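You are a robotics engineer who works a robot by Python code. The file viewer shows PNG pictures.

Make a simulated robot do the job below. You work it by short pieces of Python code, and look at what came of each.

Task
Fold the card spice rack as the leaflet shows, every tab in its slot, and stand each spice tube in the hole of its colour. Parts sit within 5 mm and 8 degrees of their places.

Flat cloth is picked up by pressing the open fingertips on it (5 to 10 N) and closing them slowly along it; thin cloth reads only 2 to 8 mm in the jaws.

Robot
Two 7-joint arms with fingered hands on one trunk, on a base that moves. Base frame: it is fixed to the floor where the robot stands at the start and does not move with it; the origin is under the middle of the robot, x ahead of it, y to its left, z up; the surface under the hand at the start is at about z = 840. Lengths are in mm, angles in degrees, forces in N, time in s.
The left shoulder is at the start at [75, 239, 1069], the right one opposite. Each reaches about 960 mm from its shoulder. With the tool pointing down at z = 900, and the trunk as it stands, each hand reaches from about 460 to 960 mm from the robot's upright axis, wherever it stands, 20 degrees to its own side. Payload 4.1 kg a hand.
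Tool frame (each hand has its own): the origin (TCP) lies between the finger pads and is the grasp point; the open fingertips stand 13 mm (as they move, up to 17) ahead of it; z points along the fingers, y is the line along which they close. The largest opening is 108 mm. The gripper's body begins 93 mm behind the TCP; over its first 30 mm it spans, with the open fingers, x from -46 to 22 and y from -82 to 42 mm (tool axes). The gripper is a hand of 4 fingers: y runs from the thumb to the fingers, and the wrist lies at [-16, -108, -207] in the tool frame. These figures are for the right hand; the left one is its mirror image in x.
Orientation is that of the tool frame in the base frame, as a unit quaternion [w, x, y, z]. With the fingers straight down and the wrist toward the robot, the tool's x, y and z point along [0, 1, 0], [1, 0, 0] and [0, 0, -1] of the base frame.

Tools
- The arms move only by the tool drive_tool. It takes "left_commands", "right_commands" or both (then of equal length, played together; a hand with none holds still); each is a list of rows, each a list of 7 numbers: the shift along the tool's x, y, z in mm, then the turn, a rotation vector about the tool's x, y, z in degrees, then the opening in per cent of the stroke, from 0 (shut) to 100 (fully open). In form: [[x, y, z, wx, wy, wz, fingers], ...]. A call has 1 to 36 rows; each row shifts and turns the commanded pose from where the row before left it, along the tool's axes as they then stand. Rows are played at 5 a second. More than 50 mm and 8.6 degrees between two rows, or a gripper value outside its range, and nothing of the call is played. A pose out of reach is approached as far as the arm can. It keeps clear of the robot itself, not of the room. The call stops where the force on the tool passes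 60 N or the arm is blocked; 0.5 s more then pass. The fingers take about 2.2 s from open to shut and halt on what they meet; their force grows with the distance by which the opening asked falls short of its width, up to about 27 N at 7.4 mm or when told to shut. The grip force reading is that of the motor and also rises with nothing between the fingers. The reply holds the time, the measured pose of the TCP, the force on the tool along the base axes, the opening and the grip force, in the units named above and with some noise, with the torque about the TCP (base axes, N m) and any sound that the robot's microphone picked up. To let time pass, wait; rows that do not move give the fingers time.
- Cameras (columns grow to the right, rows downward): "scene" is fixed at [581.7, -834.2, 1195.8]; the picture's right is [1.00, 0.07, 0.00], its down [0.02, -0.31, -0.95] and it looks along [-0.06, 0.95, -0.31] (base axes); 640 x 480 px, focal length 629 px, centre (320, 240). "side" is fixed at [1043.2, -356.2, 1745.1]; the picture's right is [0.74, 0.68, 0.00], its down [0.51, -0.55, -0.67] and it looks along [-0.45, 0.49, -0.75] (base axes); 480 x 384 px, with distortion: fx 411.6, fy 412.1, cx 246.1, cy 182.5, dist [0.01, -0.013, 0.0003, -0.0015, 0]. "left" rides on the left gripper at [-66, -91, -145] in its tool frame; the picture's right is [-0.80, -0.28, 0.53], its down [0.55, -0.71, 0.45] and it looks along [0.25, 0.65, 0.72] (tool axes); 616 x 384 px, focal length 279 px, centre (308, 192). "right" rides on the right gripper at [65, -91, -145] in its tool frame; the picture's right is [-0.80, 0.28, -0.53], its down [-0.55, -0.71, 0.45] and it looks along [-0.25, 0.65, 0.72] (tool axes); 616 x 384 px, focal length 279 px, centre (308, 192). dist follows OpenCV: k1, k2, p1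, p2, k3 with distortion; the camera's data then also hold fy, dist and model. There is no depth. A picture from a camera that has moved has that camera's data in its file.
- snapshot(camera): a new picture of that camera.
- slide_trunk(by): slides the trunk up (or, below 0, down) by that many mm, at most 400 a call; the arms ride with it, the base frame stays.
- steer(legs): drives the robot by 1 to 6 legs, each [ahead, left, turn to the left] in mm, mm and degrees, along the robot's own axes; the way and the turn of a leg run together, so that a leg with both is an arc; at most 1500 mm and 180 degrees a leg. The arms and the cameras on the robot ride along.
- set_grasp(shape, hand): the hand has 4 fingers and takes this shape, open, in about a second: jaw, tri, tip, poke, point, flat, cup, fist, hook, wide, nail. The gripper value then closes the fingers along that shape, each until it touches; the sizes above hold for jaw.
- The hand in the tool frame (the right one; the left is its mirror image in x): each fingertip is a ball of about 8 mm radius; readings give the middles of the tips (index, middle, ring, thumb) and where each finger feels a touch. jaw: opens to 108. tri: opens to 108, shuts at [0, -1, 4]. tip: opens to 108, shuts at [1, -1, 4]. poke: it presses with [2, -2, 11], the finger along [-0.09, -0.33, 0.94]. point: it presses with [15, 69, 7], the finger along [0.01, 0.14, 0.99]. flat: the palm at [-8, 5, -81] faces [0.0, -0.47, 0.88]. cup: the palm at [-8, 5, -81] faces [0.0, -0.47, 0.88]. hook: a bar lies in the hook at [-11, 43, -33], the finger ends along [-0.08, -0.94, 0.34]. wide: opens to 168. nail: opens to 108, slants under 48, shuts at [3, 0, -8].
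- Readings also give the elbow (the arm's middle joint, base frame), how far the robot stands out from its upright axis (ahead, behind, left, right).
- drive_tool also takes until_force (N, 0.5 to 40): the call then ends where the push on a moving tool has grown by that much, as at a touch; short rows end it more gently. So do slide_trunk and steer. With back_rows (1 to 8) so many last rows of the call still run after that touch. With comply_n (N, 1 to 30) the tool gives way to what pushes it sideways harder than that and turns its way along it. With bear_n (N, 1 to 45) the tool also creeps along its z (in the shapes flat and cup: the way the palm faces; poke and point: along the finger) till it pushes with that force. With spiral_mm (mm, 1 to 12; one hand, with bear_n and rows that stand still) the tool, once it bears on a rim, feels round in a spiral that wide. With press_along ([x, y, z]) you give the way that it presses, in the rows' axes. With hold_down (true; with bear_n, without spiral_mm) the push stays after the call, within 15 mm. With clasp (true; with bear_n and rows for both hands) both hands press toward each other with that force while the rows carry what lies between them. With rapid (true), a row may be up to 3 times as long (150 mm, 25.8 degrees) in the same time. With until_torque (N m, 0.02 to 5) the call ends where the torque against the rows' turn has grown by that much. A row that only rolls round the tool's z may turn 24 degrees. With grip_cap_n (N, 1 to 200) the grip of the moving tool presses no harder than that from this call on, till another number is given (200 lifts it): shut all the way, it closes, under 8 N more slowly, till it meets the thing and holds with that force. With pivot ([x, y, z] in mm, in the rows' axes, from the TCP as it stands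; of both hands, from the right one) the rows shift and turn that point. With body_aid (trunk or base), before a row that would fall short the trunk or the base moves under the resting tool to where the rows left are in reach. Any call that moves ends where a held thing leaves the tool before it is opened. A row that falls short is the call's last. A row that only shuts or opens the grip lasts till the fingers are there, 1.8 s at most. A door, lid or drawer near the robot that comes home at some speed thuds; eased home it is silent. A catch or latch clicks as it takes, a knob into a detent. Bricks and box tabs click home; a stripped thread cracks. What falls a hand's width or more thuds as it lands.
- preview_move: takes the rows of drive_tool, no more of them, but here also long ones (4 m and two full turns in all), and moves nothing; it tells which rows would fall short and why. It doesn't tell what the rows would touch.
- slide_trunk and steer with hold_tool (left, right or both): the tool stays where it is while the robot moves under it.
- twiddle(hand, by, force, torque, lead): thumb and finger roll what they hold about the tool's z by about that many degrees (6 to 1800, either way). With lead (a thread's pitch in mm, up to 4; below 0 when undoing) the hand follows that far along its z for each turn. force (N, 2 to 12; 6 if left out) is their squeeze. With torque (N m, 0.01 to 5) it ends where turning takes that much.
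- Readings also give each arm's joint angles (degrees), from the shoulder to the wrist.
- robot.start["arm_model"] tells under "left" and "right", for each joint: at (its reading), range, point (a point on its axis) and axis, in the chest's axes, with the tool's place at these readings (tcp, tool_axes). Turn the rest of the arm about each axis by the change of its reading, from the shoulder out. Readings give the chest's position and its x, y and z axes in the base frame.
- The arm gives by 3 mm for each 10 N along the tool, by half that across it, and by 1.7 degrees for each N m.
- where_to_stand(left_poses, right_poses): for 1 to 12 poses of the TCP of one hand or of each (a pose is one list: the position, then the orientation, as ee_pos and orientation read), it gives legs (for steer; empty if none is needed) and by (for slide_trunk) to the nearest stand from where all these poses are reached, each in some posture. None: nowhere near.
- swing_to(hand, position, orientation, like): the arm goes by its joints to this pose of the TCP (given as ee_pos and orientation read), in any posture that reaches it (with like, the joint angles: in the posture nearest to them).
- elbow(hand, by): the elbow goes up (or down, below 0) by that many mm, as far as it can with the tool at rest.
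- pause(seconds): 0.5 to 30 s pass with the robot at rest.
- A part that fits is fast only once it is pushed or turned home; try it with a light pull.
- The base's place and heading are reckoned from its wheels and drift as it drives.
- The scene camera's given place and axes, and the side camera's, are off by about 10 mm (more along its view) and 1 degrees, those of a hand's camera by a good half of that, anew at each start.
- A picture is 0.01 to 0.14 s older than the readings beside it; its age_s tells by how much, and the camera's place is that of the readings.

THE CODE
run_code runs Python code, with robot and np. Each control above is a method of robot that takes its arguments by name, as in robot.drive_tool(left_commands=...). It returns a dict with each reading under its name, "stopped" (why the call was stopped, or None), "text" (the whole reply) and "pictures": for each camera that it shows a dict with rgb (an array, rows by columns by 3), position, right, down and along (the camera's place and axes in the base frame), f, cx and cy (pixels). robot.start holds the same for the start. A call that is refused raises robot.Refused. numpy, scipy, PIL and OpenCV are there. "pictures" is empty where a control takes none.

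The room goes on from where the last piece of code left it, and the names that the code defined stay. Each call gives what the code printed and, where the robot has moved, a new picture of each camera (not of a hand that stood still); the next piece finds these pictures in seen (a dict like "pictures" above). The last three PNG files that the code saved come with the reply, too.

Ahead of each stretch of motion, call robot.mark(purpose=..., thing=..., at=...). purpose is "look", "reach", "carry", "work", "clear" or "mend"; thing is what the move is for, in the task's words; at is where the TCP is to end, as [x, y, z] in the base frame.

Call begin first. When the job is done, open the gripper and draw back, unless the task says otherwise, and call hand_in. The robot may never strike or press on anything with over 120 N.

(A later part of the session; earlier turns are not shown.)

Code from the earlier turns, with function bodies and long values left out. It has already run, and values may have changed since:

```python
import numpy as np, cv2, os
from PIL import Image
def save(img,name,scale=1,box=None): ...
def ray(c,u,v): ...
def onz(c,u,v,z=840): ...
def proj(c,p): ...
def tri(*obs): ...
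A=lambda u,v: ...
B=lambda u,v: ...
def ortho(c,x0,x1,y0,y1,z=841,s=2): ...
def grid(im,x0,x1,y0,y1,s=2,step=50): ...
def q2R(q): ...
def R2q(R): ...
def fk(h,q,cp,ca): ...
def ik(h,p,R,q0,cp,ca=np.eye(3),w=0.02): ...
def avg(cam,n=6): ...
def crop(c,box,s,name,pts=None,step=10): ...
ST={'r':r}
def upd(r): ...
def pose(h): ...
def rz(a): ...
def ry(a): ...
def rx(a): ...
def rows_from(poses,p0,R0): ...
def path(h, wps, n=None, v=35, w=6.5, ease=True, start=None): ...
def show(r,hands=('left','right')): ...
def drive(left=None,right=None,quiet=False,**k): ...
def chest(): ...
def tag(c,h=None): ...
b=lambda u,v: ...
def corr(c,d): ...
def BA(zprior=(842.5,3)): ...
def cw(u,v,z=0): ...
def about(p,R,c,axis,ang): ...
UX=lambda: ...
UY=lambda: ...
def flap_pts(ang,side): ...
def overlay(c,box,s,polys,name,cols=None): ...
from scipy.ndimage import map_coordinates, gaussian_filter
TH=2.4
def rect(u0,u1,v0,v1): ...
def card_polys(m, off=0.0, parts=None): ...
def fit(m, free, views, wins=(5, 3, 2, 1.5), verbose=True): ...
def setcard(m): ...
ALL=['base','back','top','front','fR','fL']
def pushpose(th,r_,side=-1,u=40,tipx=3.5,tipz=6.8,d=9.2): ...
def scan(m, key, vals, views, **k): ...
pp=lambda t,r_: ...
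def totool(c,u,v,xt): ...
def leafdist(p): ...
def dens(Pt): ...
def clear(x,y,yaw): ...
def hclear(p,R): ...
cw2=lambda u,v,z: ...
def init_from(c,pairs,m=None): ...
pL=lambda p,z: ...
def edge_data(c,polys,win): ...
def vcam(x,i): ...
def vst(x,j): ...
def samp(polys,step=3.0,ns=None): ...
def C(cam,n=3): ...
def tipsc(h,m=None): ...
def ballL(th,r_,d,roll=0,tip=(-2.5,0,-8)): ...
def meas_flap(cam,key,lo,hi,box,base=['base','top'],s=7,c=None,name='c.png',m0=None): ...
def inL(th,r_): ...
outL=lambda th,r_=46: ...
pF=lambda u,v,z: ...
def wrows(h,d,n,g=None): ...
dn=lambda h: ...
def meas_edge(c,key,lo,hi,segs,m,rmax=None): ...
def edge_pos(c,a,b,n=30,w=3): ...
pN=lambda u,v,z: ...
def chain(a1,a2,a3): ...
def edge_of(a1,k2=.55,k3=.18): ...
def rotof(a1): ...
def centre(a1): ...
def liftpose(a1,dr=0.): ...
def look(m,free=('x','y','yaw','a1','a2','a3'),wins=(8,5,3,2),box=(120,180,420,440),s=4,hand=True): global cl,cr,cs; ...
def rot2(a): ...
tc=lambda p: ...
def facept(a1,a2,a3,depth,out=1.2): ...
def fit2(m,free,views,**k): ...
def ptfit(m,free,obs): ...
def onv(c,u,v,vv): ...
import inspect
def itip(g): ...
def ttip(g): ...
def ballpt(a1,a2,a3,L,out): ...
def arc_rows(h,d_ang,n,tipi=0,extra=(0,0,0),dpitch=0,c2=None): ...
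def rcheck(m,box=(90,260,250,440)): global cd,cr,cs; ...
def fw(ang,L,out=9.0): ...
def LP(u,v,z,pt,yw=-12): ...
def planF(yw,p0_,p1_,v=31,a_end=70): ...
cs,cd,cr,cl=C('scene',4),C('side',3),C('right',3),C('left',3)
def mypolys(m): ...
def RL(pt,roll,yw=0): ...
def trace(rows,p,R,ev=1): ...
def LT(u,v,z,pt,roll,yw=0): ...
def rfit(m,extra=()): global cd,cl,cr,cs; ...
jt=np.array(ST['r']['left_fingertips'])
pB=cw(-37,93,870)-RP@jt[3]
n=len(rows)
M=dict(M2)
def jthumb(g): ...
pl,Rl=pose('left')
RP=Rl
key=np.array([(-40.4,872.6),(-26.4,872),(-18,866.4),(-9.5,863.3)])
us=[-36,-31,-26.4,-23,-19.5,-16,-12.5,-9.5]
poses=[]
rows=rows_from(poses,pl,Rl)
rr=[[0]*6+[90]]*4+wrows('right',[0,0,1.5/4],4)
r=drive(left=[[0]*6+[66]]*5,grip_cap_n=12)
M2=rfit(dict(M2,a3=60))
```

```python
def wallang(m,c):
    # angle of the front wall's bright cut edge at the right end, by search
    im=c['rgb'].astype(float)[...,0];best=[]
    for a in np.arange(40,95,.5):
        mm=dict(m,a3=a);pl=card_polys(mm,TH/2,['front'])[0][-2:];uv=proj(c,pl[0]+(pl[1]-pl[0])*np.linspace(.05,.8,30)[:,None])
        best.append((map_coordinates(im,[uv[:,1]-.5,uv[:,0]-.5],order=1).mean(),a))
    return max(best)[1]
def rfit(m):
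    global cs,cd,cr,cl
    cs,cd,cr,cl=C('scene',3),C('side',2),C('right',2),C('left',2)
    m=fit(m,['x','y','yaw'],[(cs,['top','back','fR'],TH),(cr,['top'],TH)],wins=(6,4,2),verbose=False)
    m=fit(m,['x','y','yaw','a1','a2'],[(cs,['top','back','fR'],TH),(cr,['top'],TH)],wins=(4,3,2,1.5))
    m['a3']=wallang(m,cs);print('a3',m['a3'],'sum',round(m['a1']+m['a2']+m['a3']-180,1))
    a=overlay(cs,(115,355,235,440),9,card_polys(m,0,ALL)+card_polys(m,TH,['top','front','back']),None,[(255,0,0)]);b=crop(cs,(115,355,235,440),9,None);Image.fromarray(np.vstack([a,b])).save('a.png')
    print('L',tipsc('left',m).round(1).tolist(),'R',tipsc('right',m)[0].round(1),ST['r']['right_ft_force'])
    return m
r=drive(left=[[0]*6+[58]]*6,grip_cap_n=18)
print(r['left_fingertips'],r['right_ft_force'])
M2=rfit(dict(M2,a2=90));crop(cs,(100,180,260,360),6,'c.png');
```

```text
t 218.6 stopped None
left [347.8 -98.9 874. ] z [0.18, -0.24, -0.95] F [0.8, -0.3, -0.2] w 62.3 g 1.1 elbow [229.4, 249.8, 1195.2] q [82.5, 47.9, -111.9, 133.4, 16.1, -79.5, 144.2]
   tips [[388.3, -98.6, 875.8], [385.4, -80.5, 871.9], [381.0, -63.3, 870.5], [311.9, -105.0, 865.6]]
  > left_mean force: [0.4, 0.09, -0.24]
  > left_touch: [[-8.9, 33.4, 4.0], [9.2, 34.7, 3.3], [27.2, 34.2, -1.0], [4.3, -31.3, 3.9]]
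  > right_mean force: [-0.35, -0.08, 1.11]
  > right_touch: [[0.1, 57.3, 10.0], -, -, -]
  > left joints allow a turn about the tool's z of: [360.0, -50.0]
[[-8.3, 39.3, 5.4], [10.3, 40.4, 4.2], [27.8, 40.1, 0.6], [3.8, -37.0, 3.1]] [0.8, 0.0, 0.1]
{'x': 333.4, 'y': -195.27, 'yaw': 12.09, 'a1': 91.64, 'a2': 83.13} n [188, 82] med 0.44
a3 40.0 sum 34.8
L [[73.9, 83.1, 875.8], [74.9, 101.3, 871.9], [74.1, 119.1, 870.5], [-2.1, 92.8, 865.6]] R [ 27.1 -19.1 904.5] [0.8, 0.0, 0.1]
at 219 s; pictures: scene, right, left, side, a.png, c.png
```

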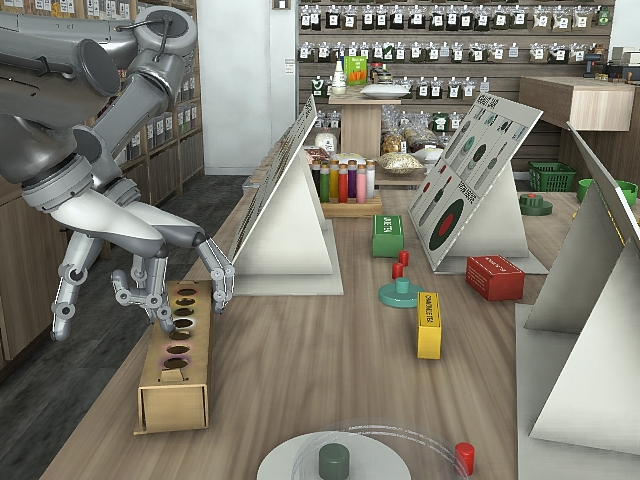

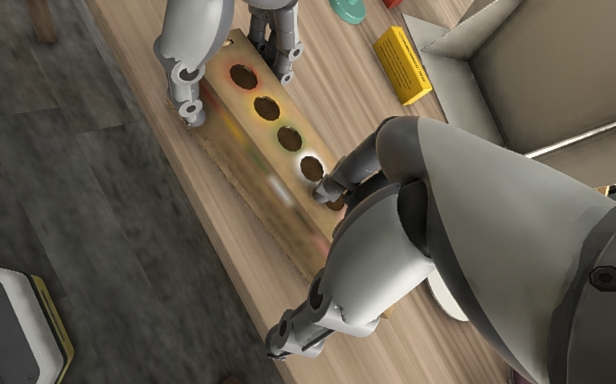

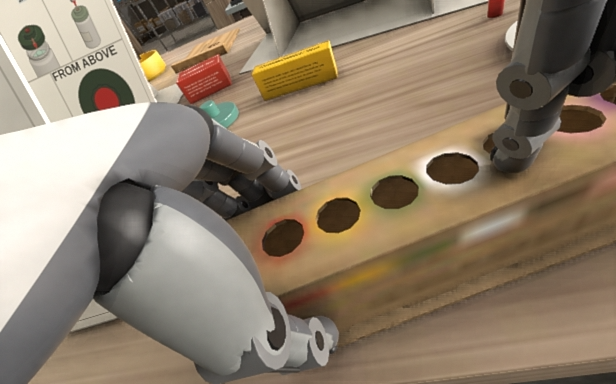

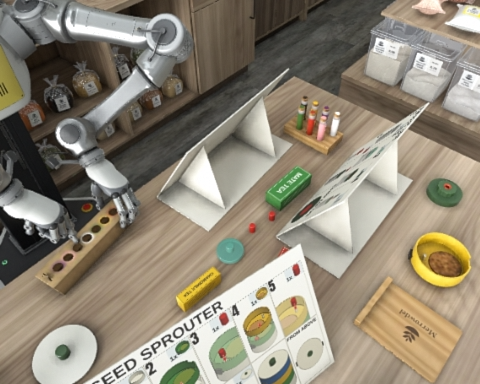

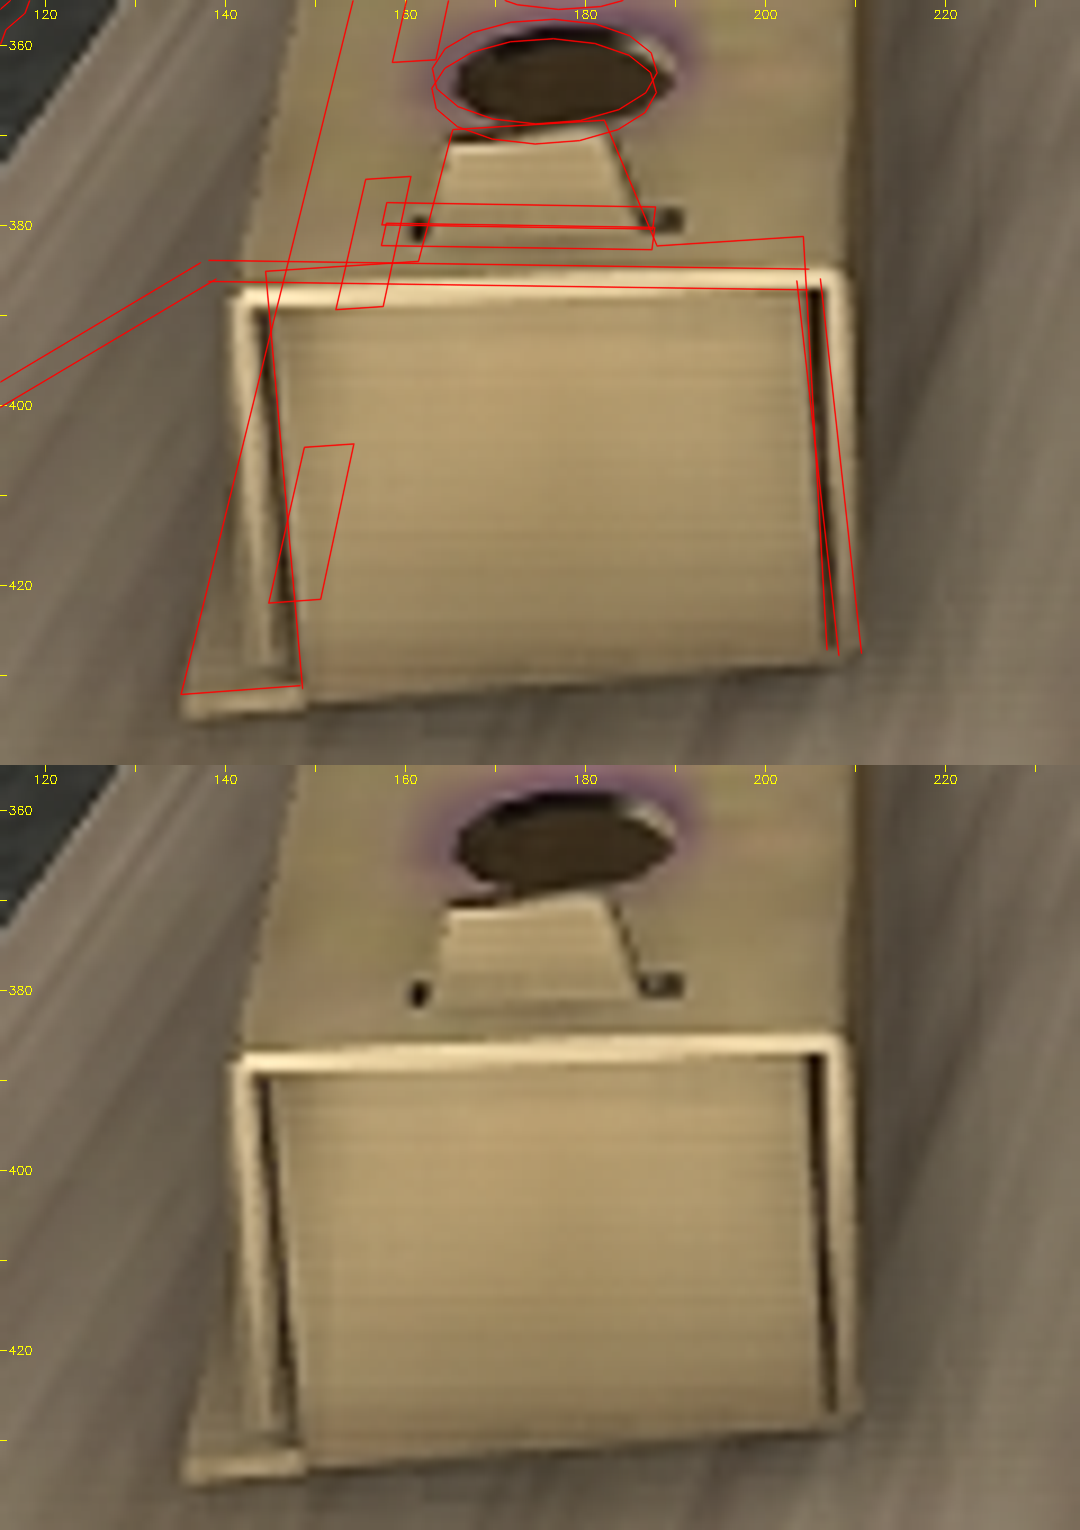

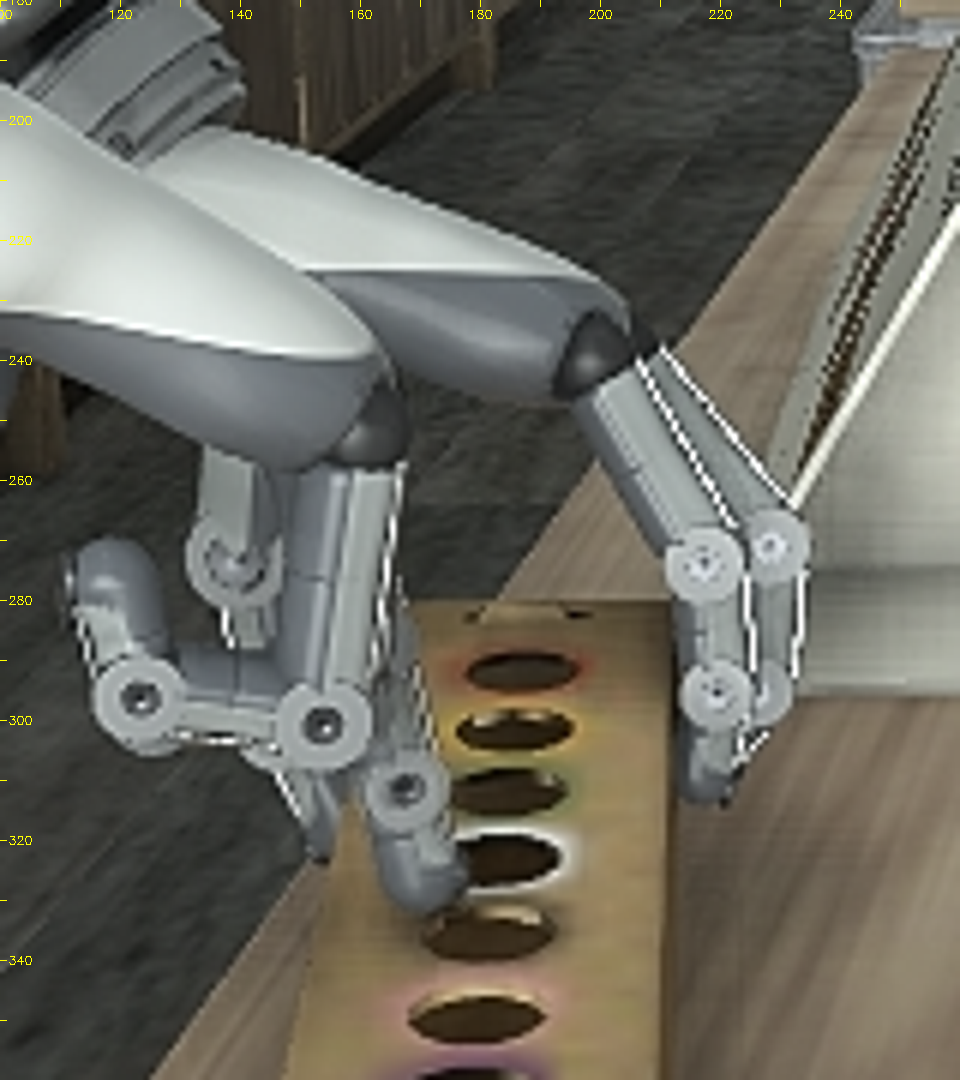

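```python
cl=C('left',4);cr=C('right',4)
crop(cl,(330,210,616,360),5,'a.png');crop(cr,(180,90,340,290),6,'b.png')
print(ST['r']['text'][-600:])
```

```text
ht_grip_force: 0.1
right_shape: nail
right_fingertips: [[0.3, 56.5, 5.7], [-9.8, -4.5, -51.3], [-26.6, -7.8, -59.9], [-7.0, -55.5, 3.9]]
right_touch: [[0.1, 57.3, 10.0], -, -, -]
right_joint angles: [83.9, 54.3, -82.7, 115.2, -113.6, 60.7, -126.9]
right_elbow: [211.1, -603.0, 1231.4]
left joints allow a turn about the tool's z of: [360.0, -50.0]
trunk travel left (down, up): [-688.0, 252.0]
robot x, y, heading: [-203.6, -166.6, 0.1]
stands out: [617.0, 289.0, 494.0, 512.0]
chest position: [-198.3, -164.7, 1182.0]
chest axes: [[1.0, -0.0002, -0.0043], [0.0002, 1.0, 0.0], [0.0043, -0.0001, 1.0]]
at 219 s; pictures: a.png, b.png
```

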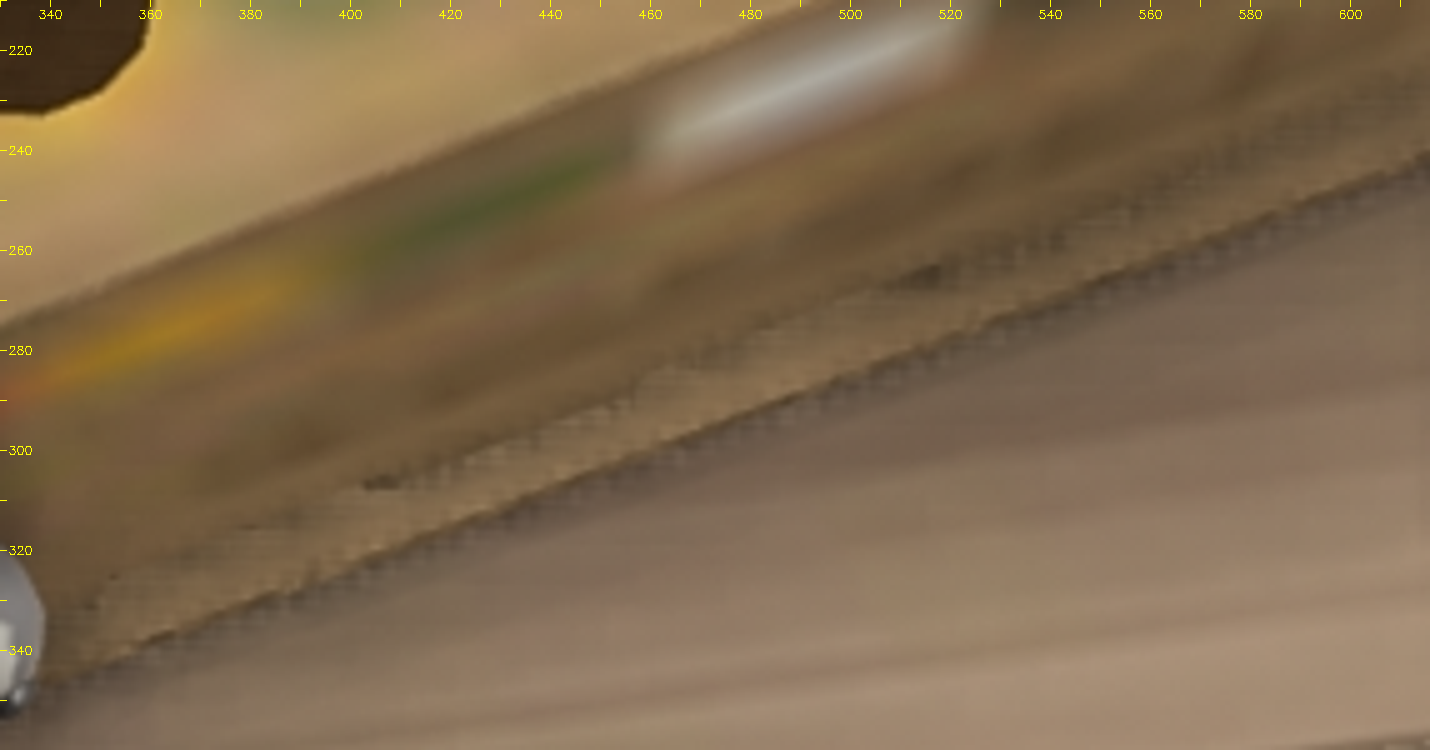

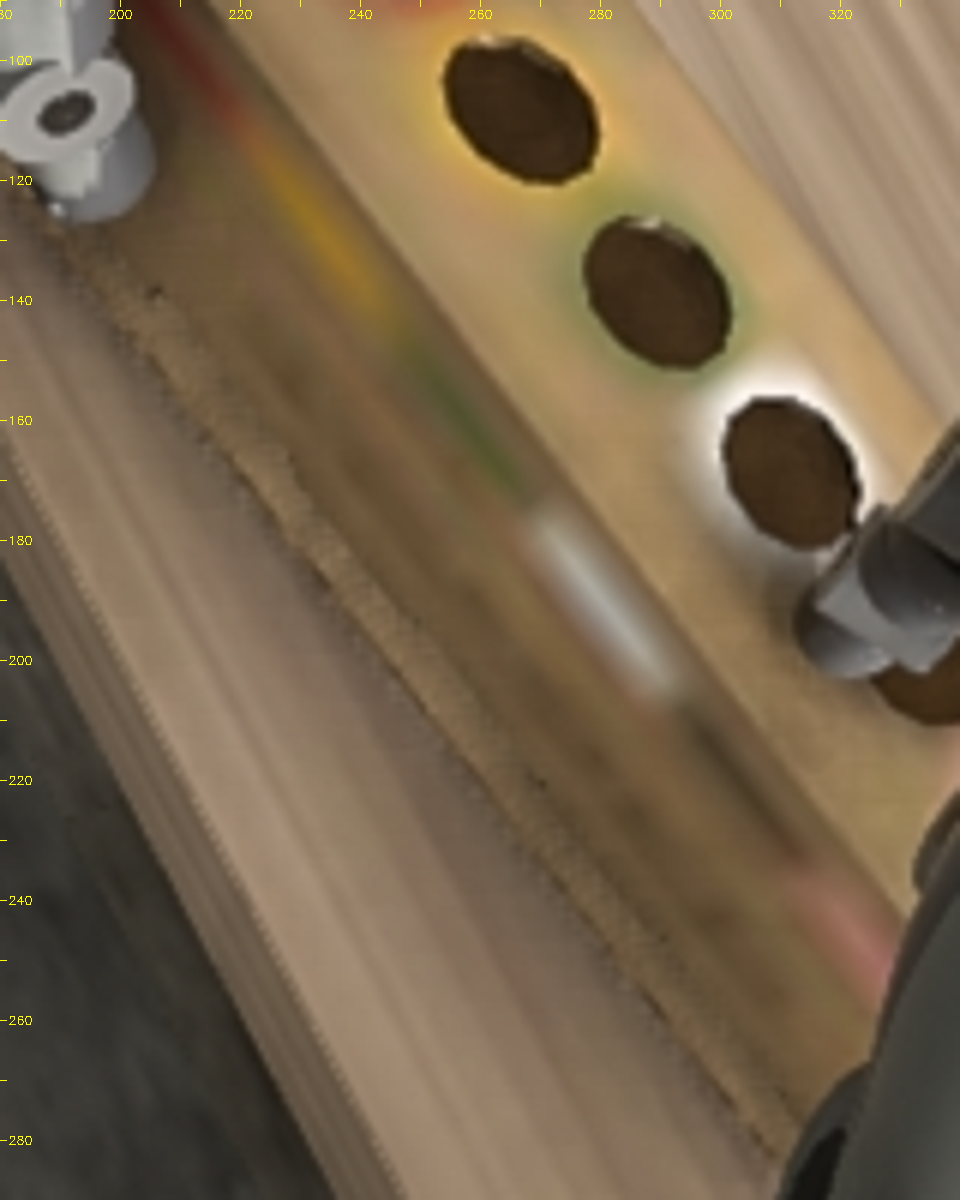

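```python
robot.mark(purpose='work',thing='tabs of the front wall',at=(pose('right')[0]+[0,0,-7]).tolist())
r=drive(left=wrows('left',[0,0,-1.0],3,56),right=wrows('right',[0,0,-1.0],3))
r=drive(right=wrows('right',[0,0,-1.0],2)+[[0]*6+[90]]*6,bear_n=10,press_along=dn('right'),hold_down=True)
print(r['left_ft_force'],r['left_width'],r['left_grip_force'])
def wallang(m,c):
    im=c['rgb'].astype(float)[...,0];best=[]
    for a in np.arange(70,97,.25):
        mm=dict(m,a3=a);pl=card_polys(mm,TH/2,['front'])[0][-2:];uv=proj(c,pl[0]+(pl[1]-pl[0])*np.linspace(.05,.8,30)[:,None])
        best.append((map_coordinates(im,[uv[:,1]-.5,uv[:,0]-.5],order=1).mean(),a))
    return max(best)[1]
M2=rfit(dict(M,x=333.5,y=-195.3,yaw=12,a1=89,a2=91,a3=90));crop(cl,(330,210,616,360),5,'b.png');
```

```text
t 220.1 stopped None
left [348.1 -97.8 872.1] z [0.18, -0.24, -0.95] F [-0.4, -0.8, 0.4] w 61.4 g 2.0 elbow [229.3, 250.0, 1195.2] q [82.1, 47.8, -112.0, 133.0, 15.7, -79.3, 144.1]
   tips [[389.2, -97.6, 875.8], [385.7, -79.4, 870.0], [381.1, -62.6, 867.9], [312.2, -103.9, 863.7]]
right [ 317.3 -237.9  914.6] z [-0.1, -0.1, -0.99] F [0.4, 0.6, 2.0] w 97.3 g 0.0 elbow [210.3, -602.4, 1230.7] q [83.7, 54.2, -82.8, 115.3, -114.1, 60.6, -126.7]
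   tips [[365.3, -207.2, 902.8], [324.1, -243.1, 966.3], [331.3, -258.1, 975.8], [274.2, -273.6, 918.9]]
  > left_touch: [[-9.4, 33.4, 2.4], [9.8, 33.3, 2.9], -, [3.5, -31.0, 3.6]]
  > right_touch: [[3.0, 62.9, 9.5], -, -, -]
  > left joints allow a turn about the tool's z of: [360.0, -50.0]
  > right joints allow a turn about the tool's z of: [320.0, -20.0]
t 222.2 stopped None
right [ 318.1 -236.8  914.1] z [-0.09, -0.09, -0.99] F [-1.9, -1.0, 10.6] w 94.0 g 0.1 elbow [209.6, -606.1, 1227.9] q [83.2, 54.2, -82.7, 115.6, -115.4, 60.1, -126.0]
   tips [[365.0, -208.1, 902.4], [324.2, -242.6, 965.8], [331.3, -257.7, 975.3], [275.0, -272.6, 917.5]]
  > left_mean force: [0.0, -0.39, 0.29]
  > left_touch: [[-9.3, 34.0, 2.7], [9.6, 33.5, 3.6], [26.4, 34.5, 0.0], [4.1, -30.6, 4.1]]
  > right_mean force: [-1.76, -0.49, 9.62]
  > right_still pressing with: 10
  > right_touch: [[2.7, 61.8, 9.6], -, -, -]
  > right joints allow a turn about the tool's z of: [320.0, -20.0]
  > heard: click, click, click, click
[-0.2, -0.8, 1.1] 61.6 4.6
{'x': 330.72, 'y': -195.2, 'yaw': 12.14, 'a1': 88.69, 'a2': 90.64} n [214, 87] med 0.26
a3 89.75 sum 89.1
L [[77.3, 83.0, 875.8], [77.7, 101.5, 870.0], [78.4, 118.0, 868.7], [0.7, 93.1, 863.7]] R [ 30.8 -19.8 902.4] [-1.9, -1.0, 10.6]
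at 222 s; pictures: scene, right, left, side, a.png, b.png
```

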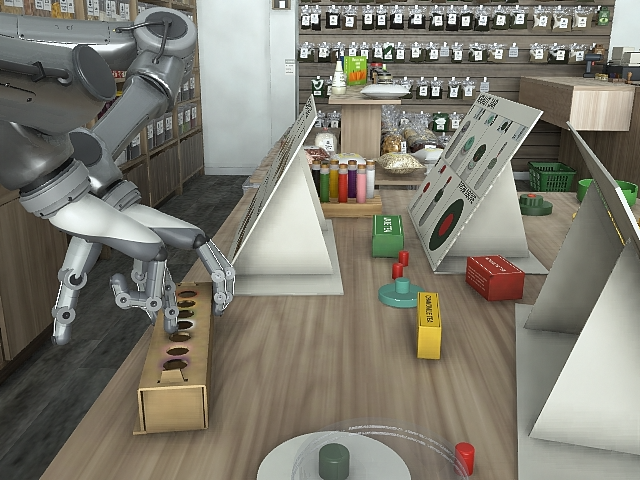

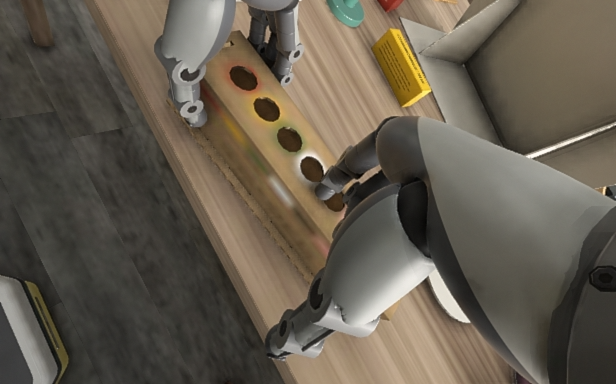

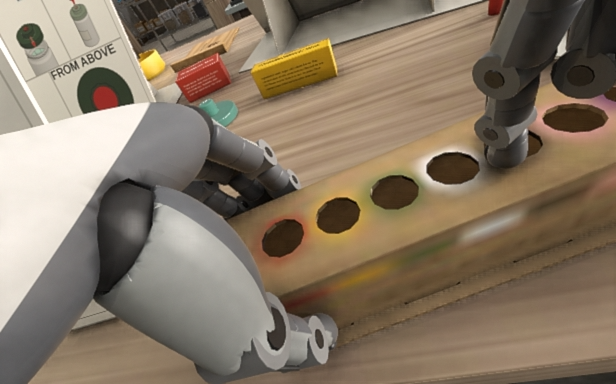

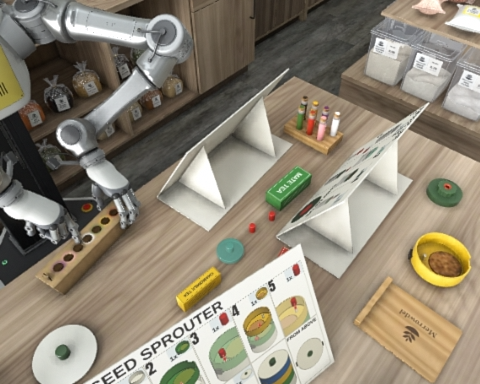

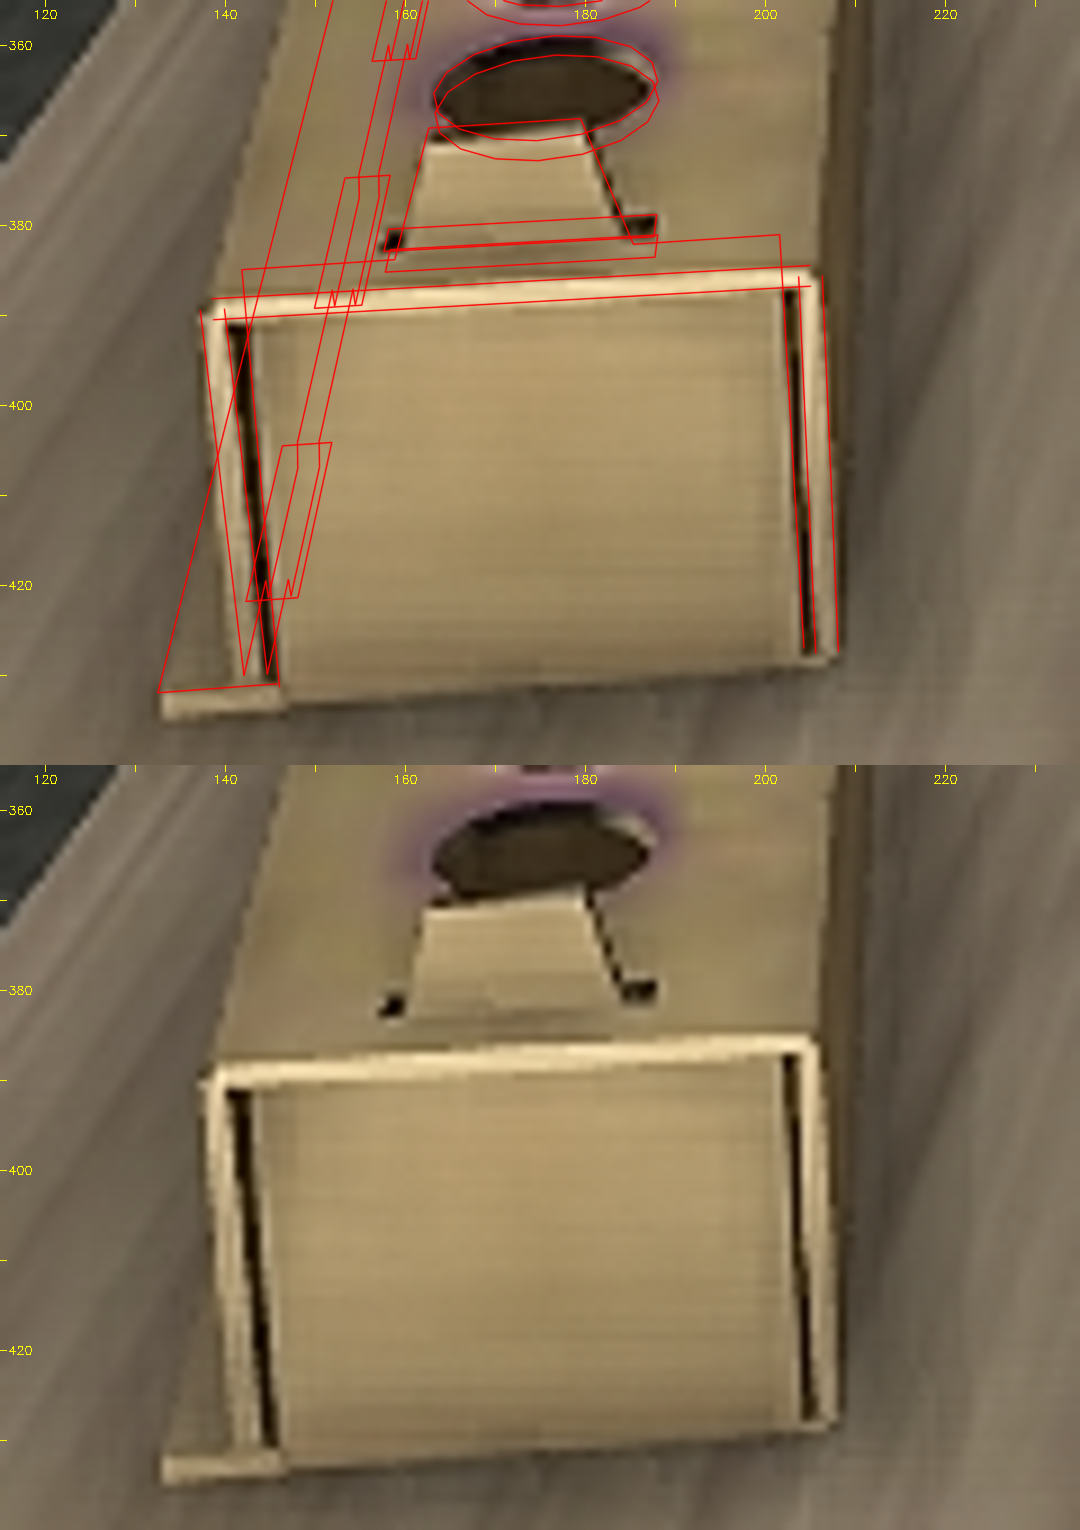

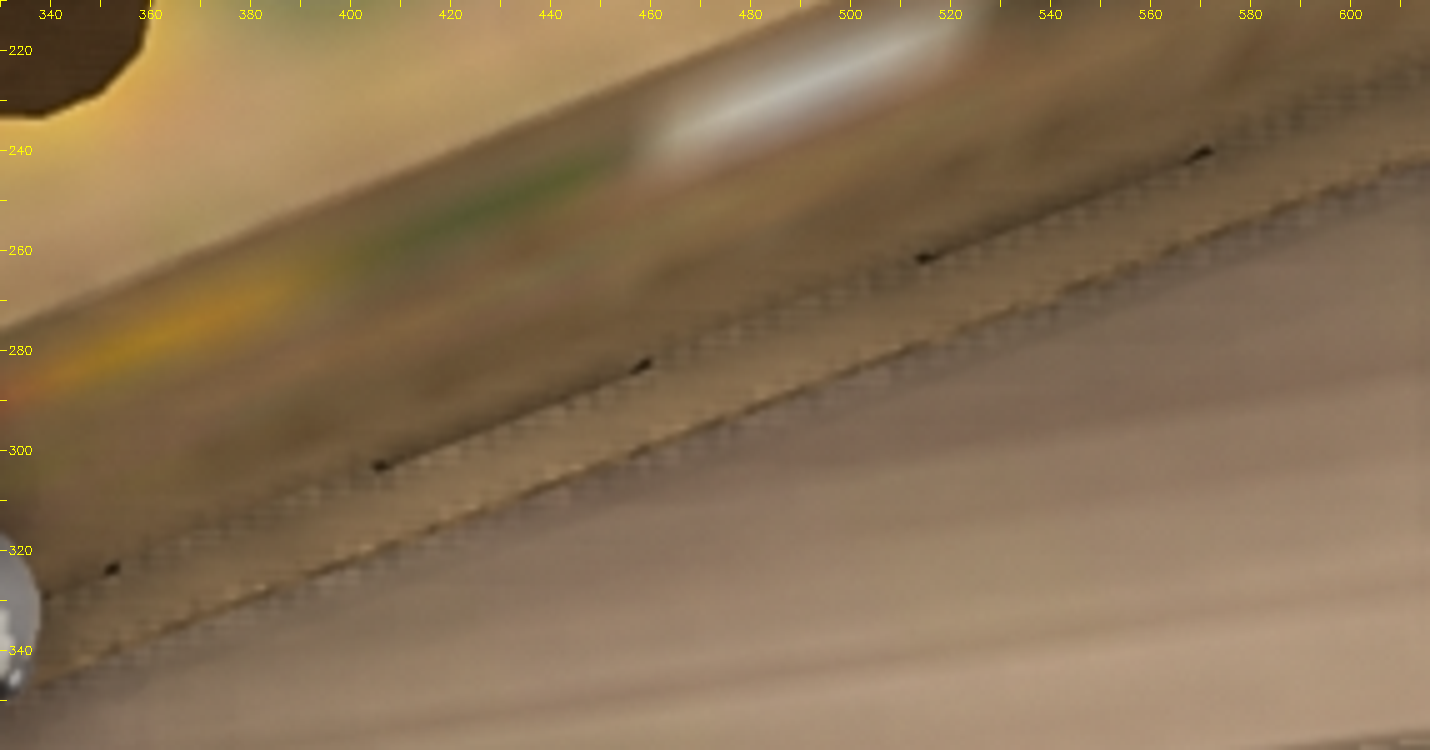

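```python
M=dict(M2);setcard(M)
cs,cd=C('scene',6),C('side',6)
crop(cd,(230,60,380,190),8,'a.png');crop(cs,(290,145,400,230),11,'b.png')
a=cd['rgb'].copy();a=cv2.resize(a,None,fx=3,fy=3,interpolation=cv2.INTER_CUBIC)
for x in range(300,901,100):
    uv=proj(cd,np.array([[x,y,840.] for y in range(-500,901,50)]))*3;cv2.polylines(a,[uv.astype(np.int32)],False,(255,0,0),1);cv2.putText(a,'x%d'%x,tuple(uv[-3].astype(int)),0,.5,(255,255,0),1)
for y in range(-500,901,100):
    uv=proj(cd,np.array([[x,y,840.] for x in range(300,901,50)]))*3;cv2.polylines(a,[uv.astype(np.int32)],False,(0,0,255),1);cv2.putText(a,'y%d'%y,tuple(uv[0].astype(int)),0,.5,(255,255,0),1)
Image.fromarray(a).save('c.png')
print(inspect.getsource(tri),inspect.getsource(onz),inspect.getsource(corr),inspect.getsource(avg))
```

```text
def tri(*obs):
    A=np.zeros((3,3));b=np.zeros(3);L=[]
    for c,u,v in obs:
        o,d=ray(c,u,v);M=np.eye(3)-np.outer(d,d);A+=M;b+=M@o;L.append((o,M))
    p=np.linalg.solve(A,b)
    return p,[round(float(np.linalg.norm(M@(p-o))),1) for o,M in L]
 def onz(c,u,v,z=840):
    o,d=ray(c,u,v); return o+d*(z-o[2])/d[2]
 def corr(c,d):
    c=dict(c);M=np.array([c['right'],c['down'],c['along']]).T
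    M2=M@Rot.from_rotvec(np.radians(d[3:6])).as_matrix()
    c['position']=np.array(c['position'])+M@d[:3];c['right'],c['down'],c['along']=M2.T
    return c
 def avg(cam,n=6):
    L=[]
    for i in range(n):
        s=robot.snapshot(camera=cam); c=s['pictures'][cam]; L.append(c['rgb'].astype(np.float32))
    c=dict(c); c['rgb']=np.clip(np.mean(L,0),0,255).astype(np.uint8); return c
at 222 s; pictures: a.png, b.png, c.png
```

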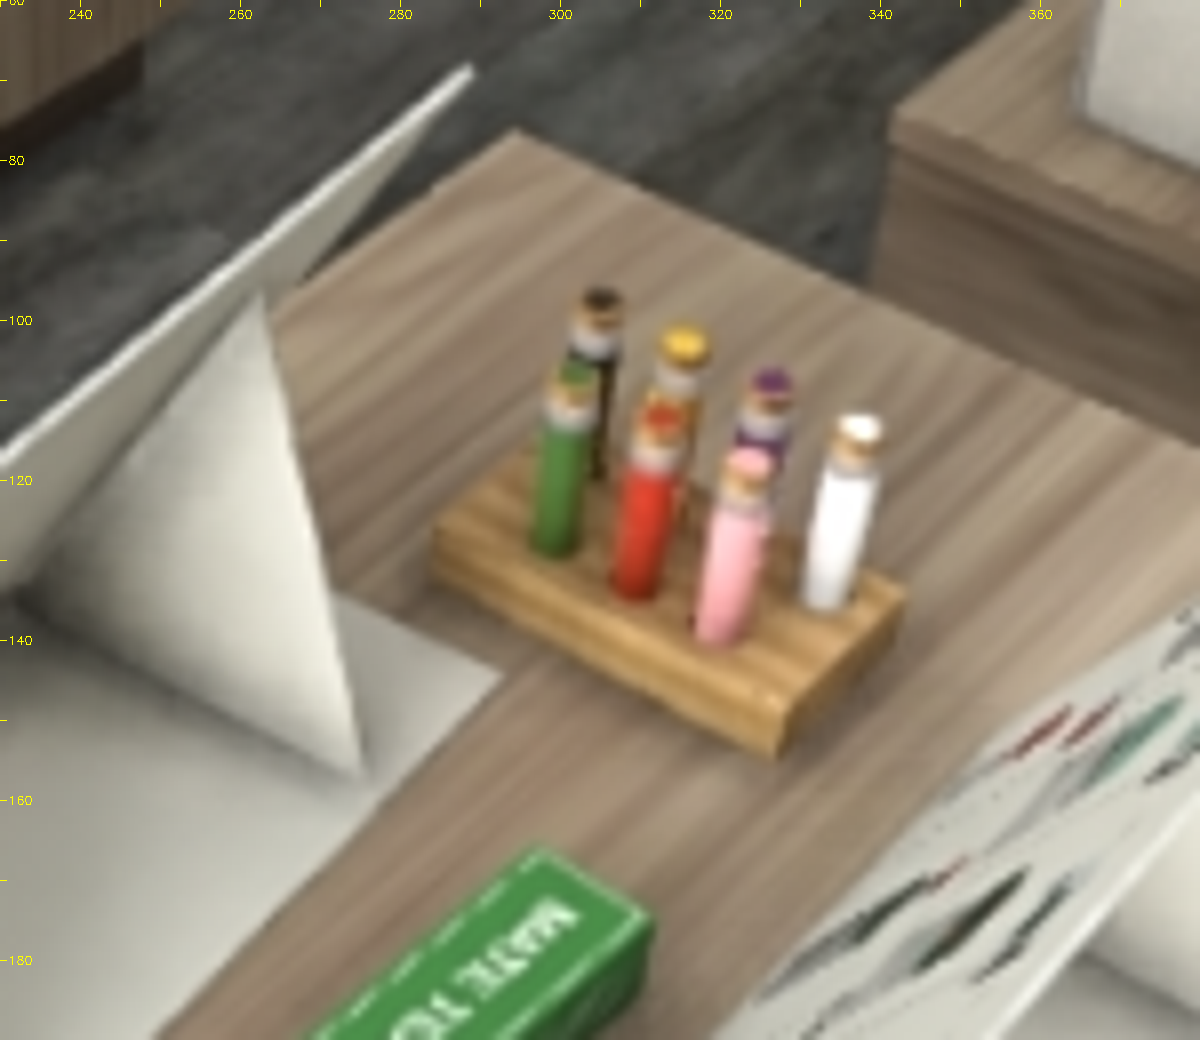

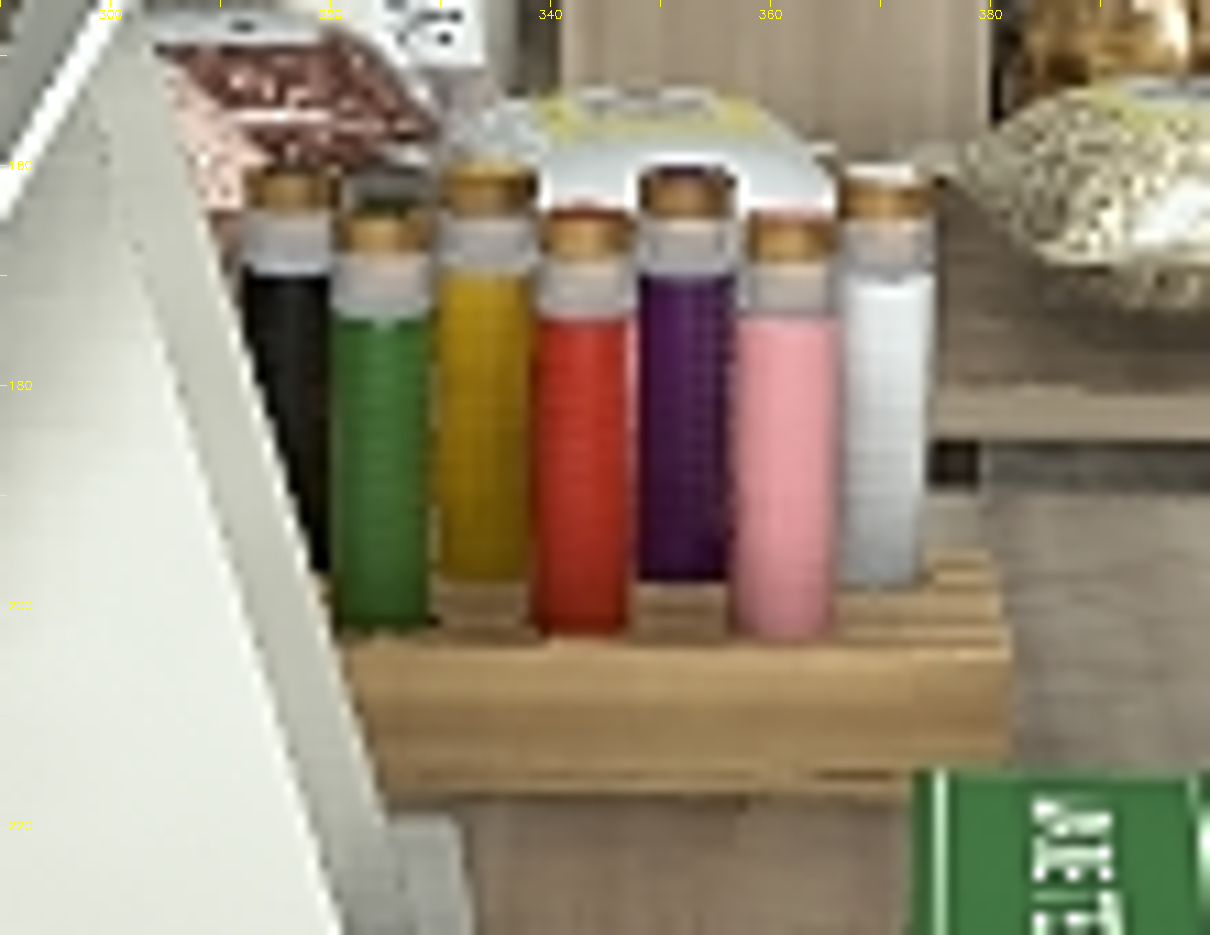

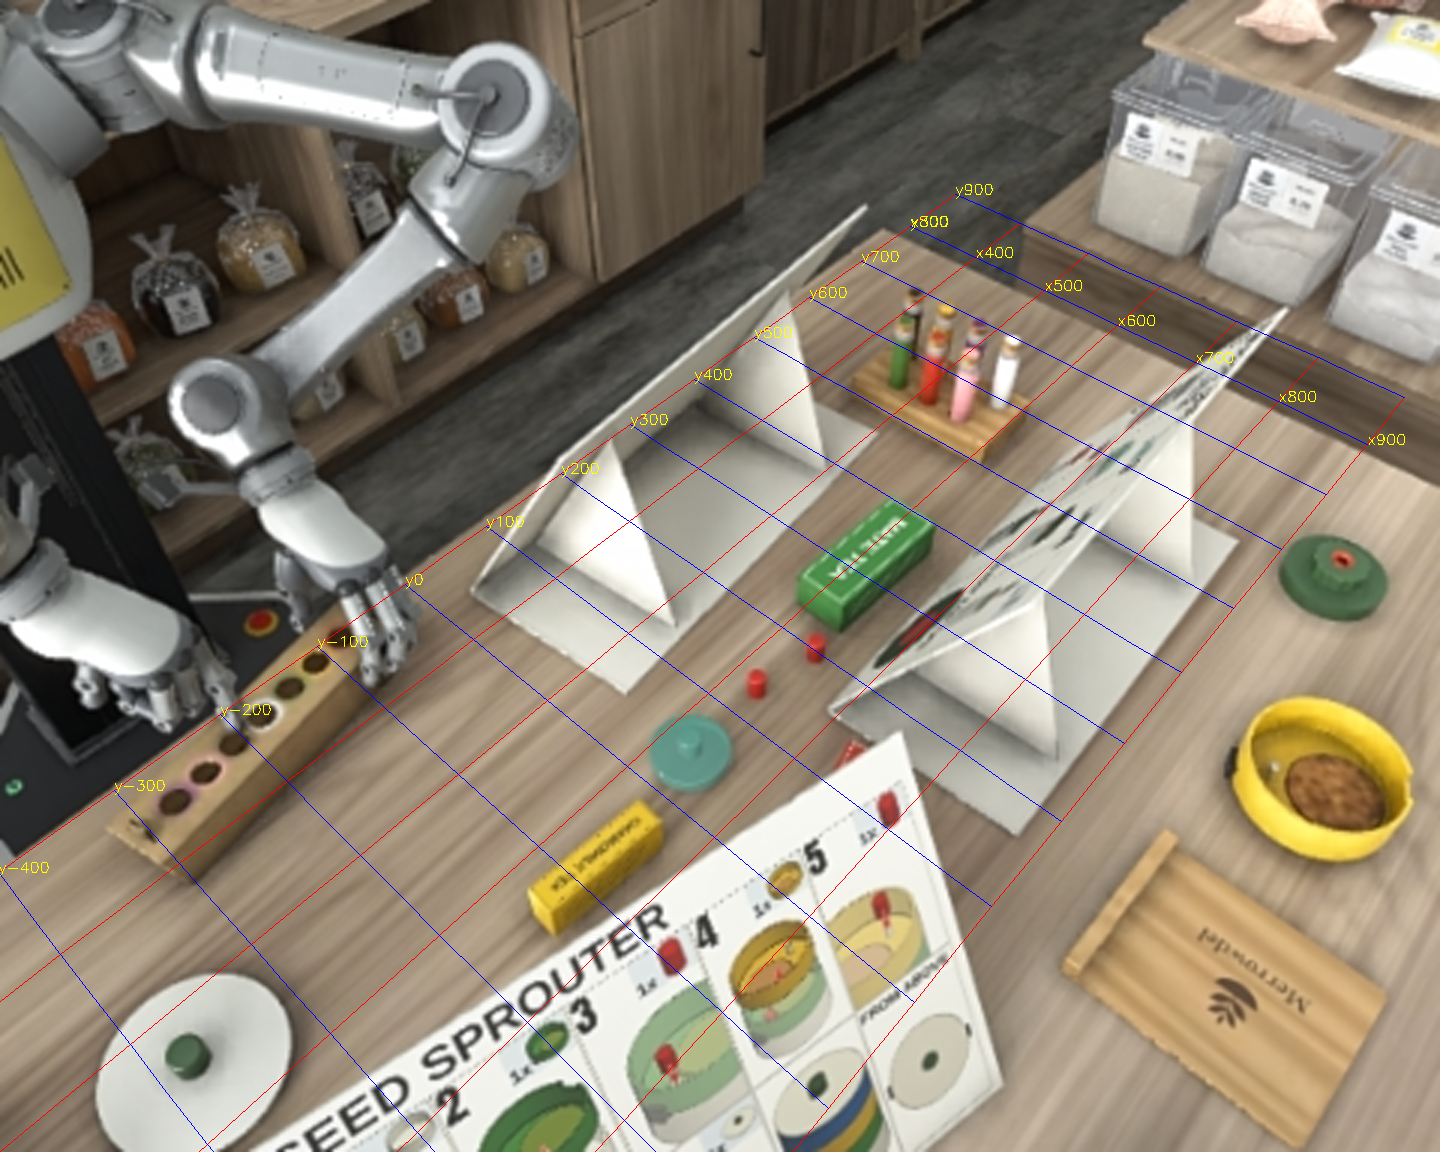

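```python
S=lambda x,y:(290+x/11,145+y/11);D=lambda x,y:(230+x/8,60+y/8)
obs={'black':((290,168),(601,299)),'green':((382,205),(574,373)),'yellow':((488,166),(684,343)),'red':((583,208),(661,416)),'purple':((686,171),(771,382)),'pink':((790,214),(749,463)),'white':((888,173),(860,427))}
TB={}
for k,(a,b) in obs.items():
    p,e=tri((cs,*S(*a)),(cd,*D(*b)));TB[k]=p;print(k,p.round(1),e)
print('block top near-right',tri((cs,*S(1010,655)),(cd,*D(778,712))),'bottom',onz(cd,*D(777,757)),'far-right top',tri((cs,*S(985,555)),(cd,*D(905,592))))
for n,q in dict(nl=(435,520),nr=(778,712),fr=(905,592)).items(): print(n,onz(cd,*D(*q),z=869).round(1))
print('corner',onz(cd,*D(516,129)),onz(cd,*D(1200,445)),onz(cd,*D(310,275)),'plate',onz(cd,*D(503,678)))
print('kraut',onz(cd,830/3,712/3),onz(cd,1238/3,541/3),onz(cd,1018/3,833/3))
print('tube dia',96/11/629*np.linalg.norm(TB['red']-cs['position']))
print(ST['r']['robot x, y, heading'])
```

```text
black [463.  568.6 949.8] [3.5, 3.5]
green [484.7 522.  951.1] [3.1, 3.1]
yellow [503.8 566.9 950.8] [4.1, 4.1]
red [524.4 523.9 950.7] [3.5, 3.5]
purple [543.4 569.5 950.4] [3.6, 3.6]
pink [565.  523.8 950.2] [3.6, 3.6]
white [584.2 569.2 950.7] [3.6, 3.6]
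block top near-right (array([610.1, 498.2, 868.7]), [3.6, 3.6]) bottom [614.  502.4 840. ] far-right top (array([606.9, 591.6, 866.9]), [3.9, 3.9])
nl [446.4 496.  869. ]
nr [614.1 495.5 869. ]
fr [612.2 586.4 869. ]
corner [277.4 774.2 840. ] [639.8 782.5 840. ] [278.4 619.8 840. ] plate [506.9 466.5 840. ]
kraut [692.4 156.7 840. ] [863.2 581.2 840. ] [879.8 167.6 840. ]
tube dia 18.979619286648006
[-203.6, -166.6, 0.1]
at 222 s; pictures: none, as the robot has not moved
```

```python
for n,q in dict(cab1=(597,278),cab2=(763,190),cab3=(590,300),cab4=(745,212),cab5=(770,135),cab6=(920,58),cab7=(300,470)).items():
    print(n,[onz(cd,q[0]/3,q[1]/3,z=z).round(0) for z in(0,90)])
for n,q in dict(shelf_corner=(1025,238),upper=(1145,38),bin=(1113,95)).items():
    print(n,[onz(cd,q[0]/3,q[1]/3,z=z).round(0) for z in(400,500,600,700,800,900,1000)])
crop(cs,(180,60,460,260),4,'a.png');crop(cd,(150,0,480,150),4,'b.png');
```

```text
cab1 [array([-813., 1214.,    0.]), array([-717., 1133.,   90.])]
cab2 [array([-770., 1756.,    0.]), array([-676., 1647.,   90.])]
cab3 [array([-764., 1145.,    0.]), array([-671., 1067.,   90.])]
cab4 [array([-738., 1651.,    0.]), array([-646., 1548.,   90.])]
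cab5 [array([-932., 1970.,    0.]), array([-830., 1850.,   90.])]
cab6 [array([-889., 2589.,    0.]), array([-789., 2437.,   90.])]
cab7 [array([-789.,  374.,    0.]), array([-695.,  336.,   90.])]
shelf_corner [array([ 119., 1478.,  400.]), array([ 188., 1341.,  500.]), array([ 257., 1205.,  600.]), array([ 326., 1068.,  700.]), array([395., 931., 800.]), array([464., 795., 900.]), array([ 533.,  658., 1000.])]
upper [array([-116., 2338.,  400.]), array([ -29., 2137.,  500.]), array([  57., 1936.,  600.]), array([ 144., 1735.,  700.]), array([ 230., 1535.,  800.]), array([ 317., 1334.,  900.]), array([ 403., 1133., 1000.])]
bin [array([ -35., 2058.,  400.]), array([  46., 1878.,  500.]), array([ 126., 1698.,  600.]), array([ 207., 1518.,  700.]), array([ 287., 1338.,  800.]), array([ 368., 1158.,  900.]), array([ 448.,  978., 1000.])]
at 222 s; pictures: a.png, b.png
```

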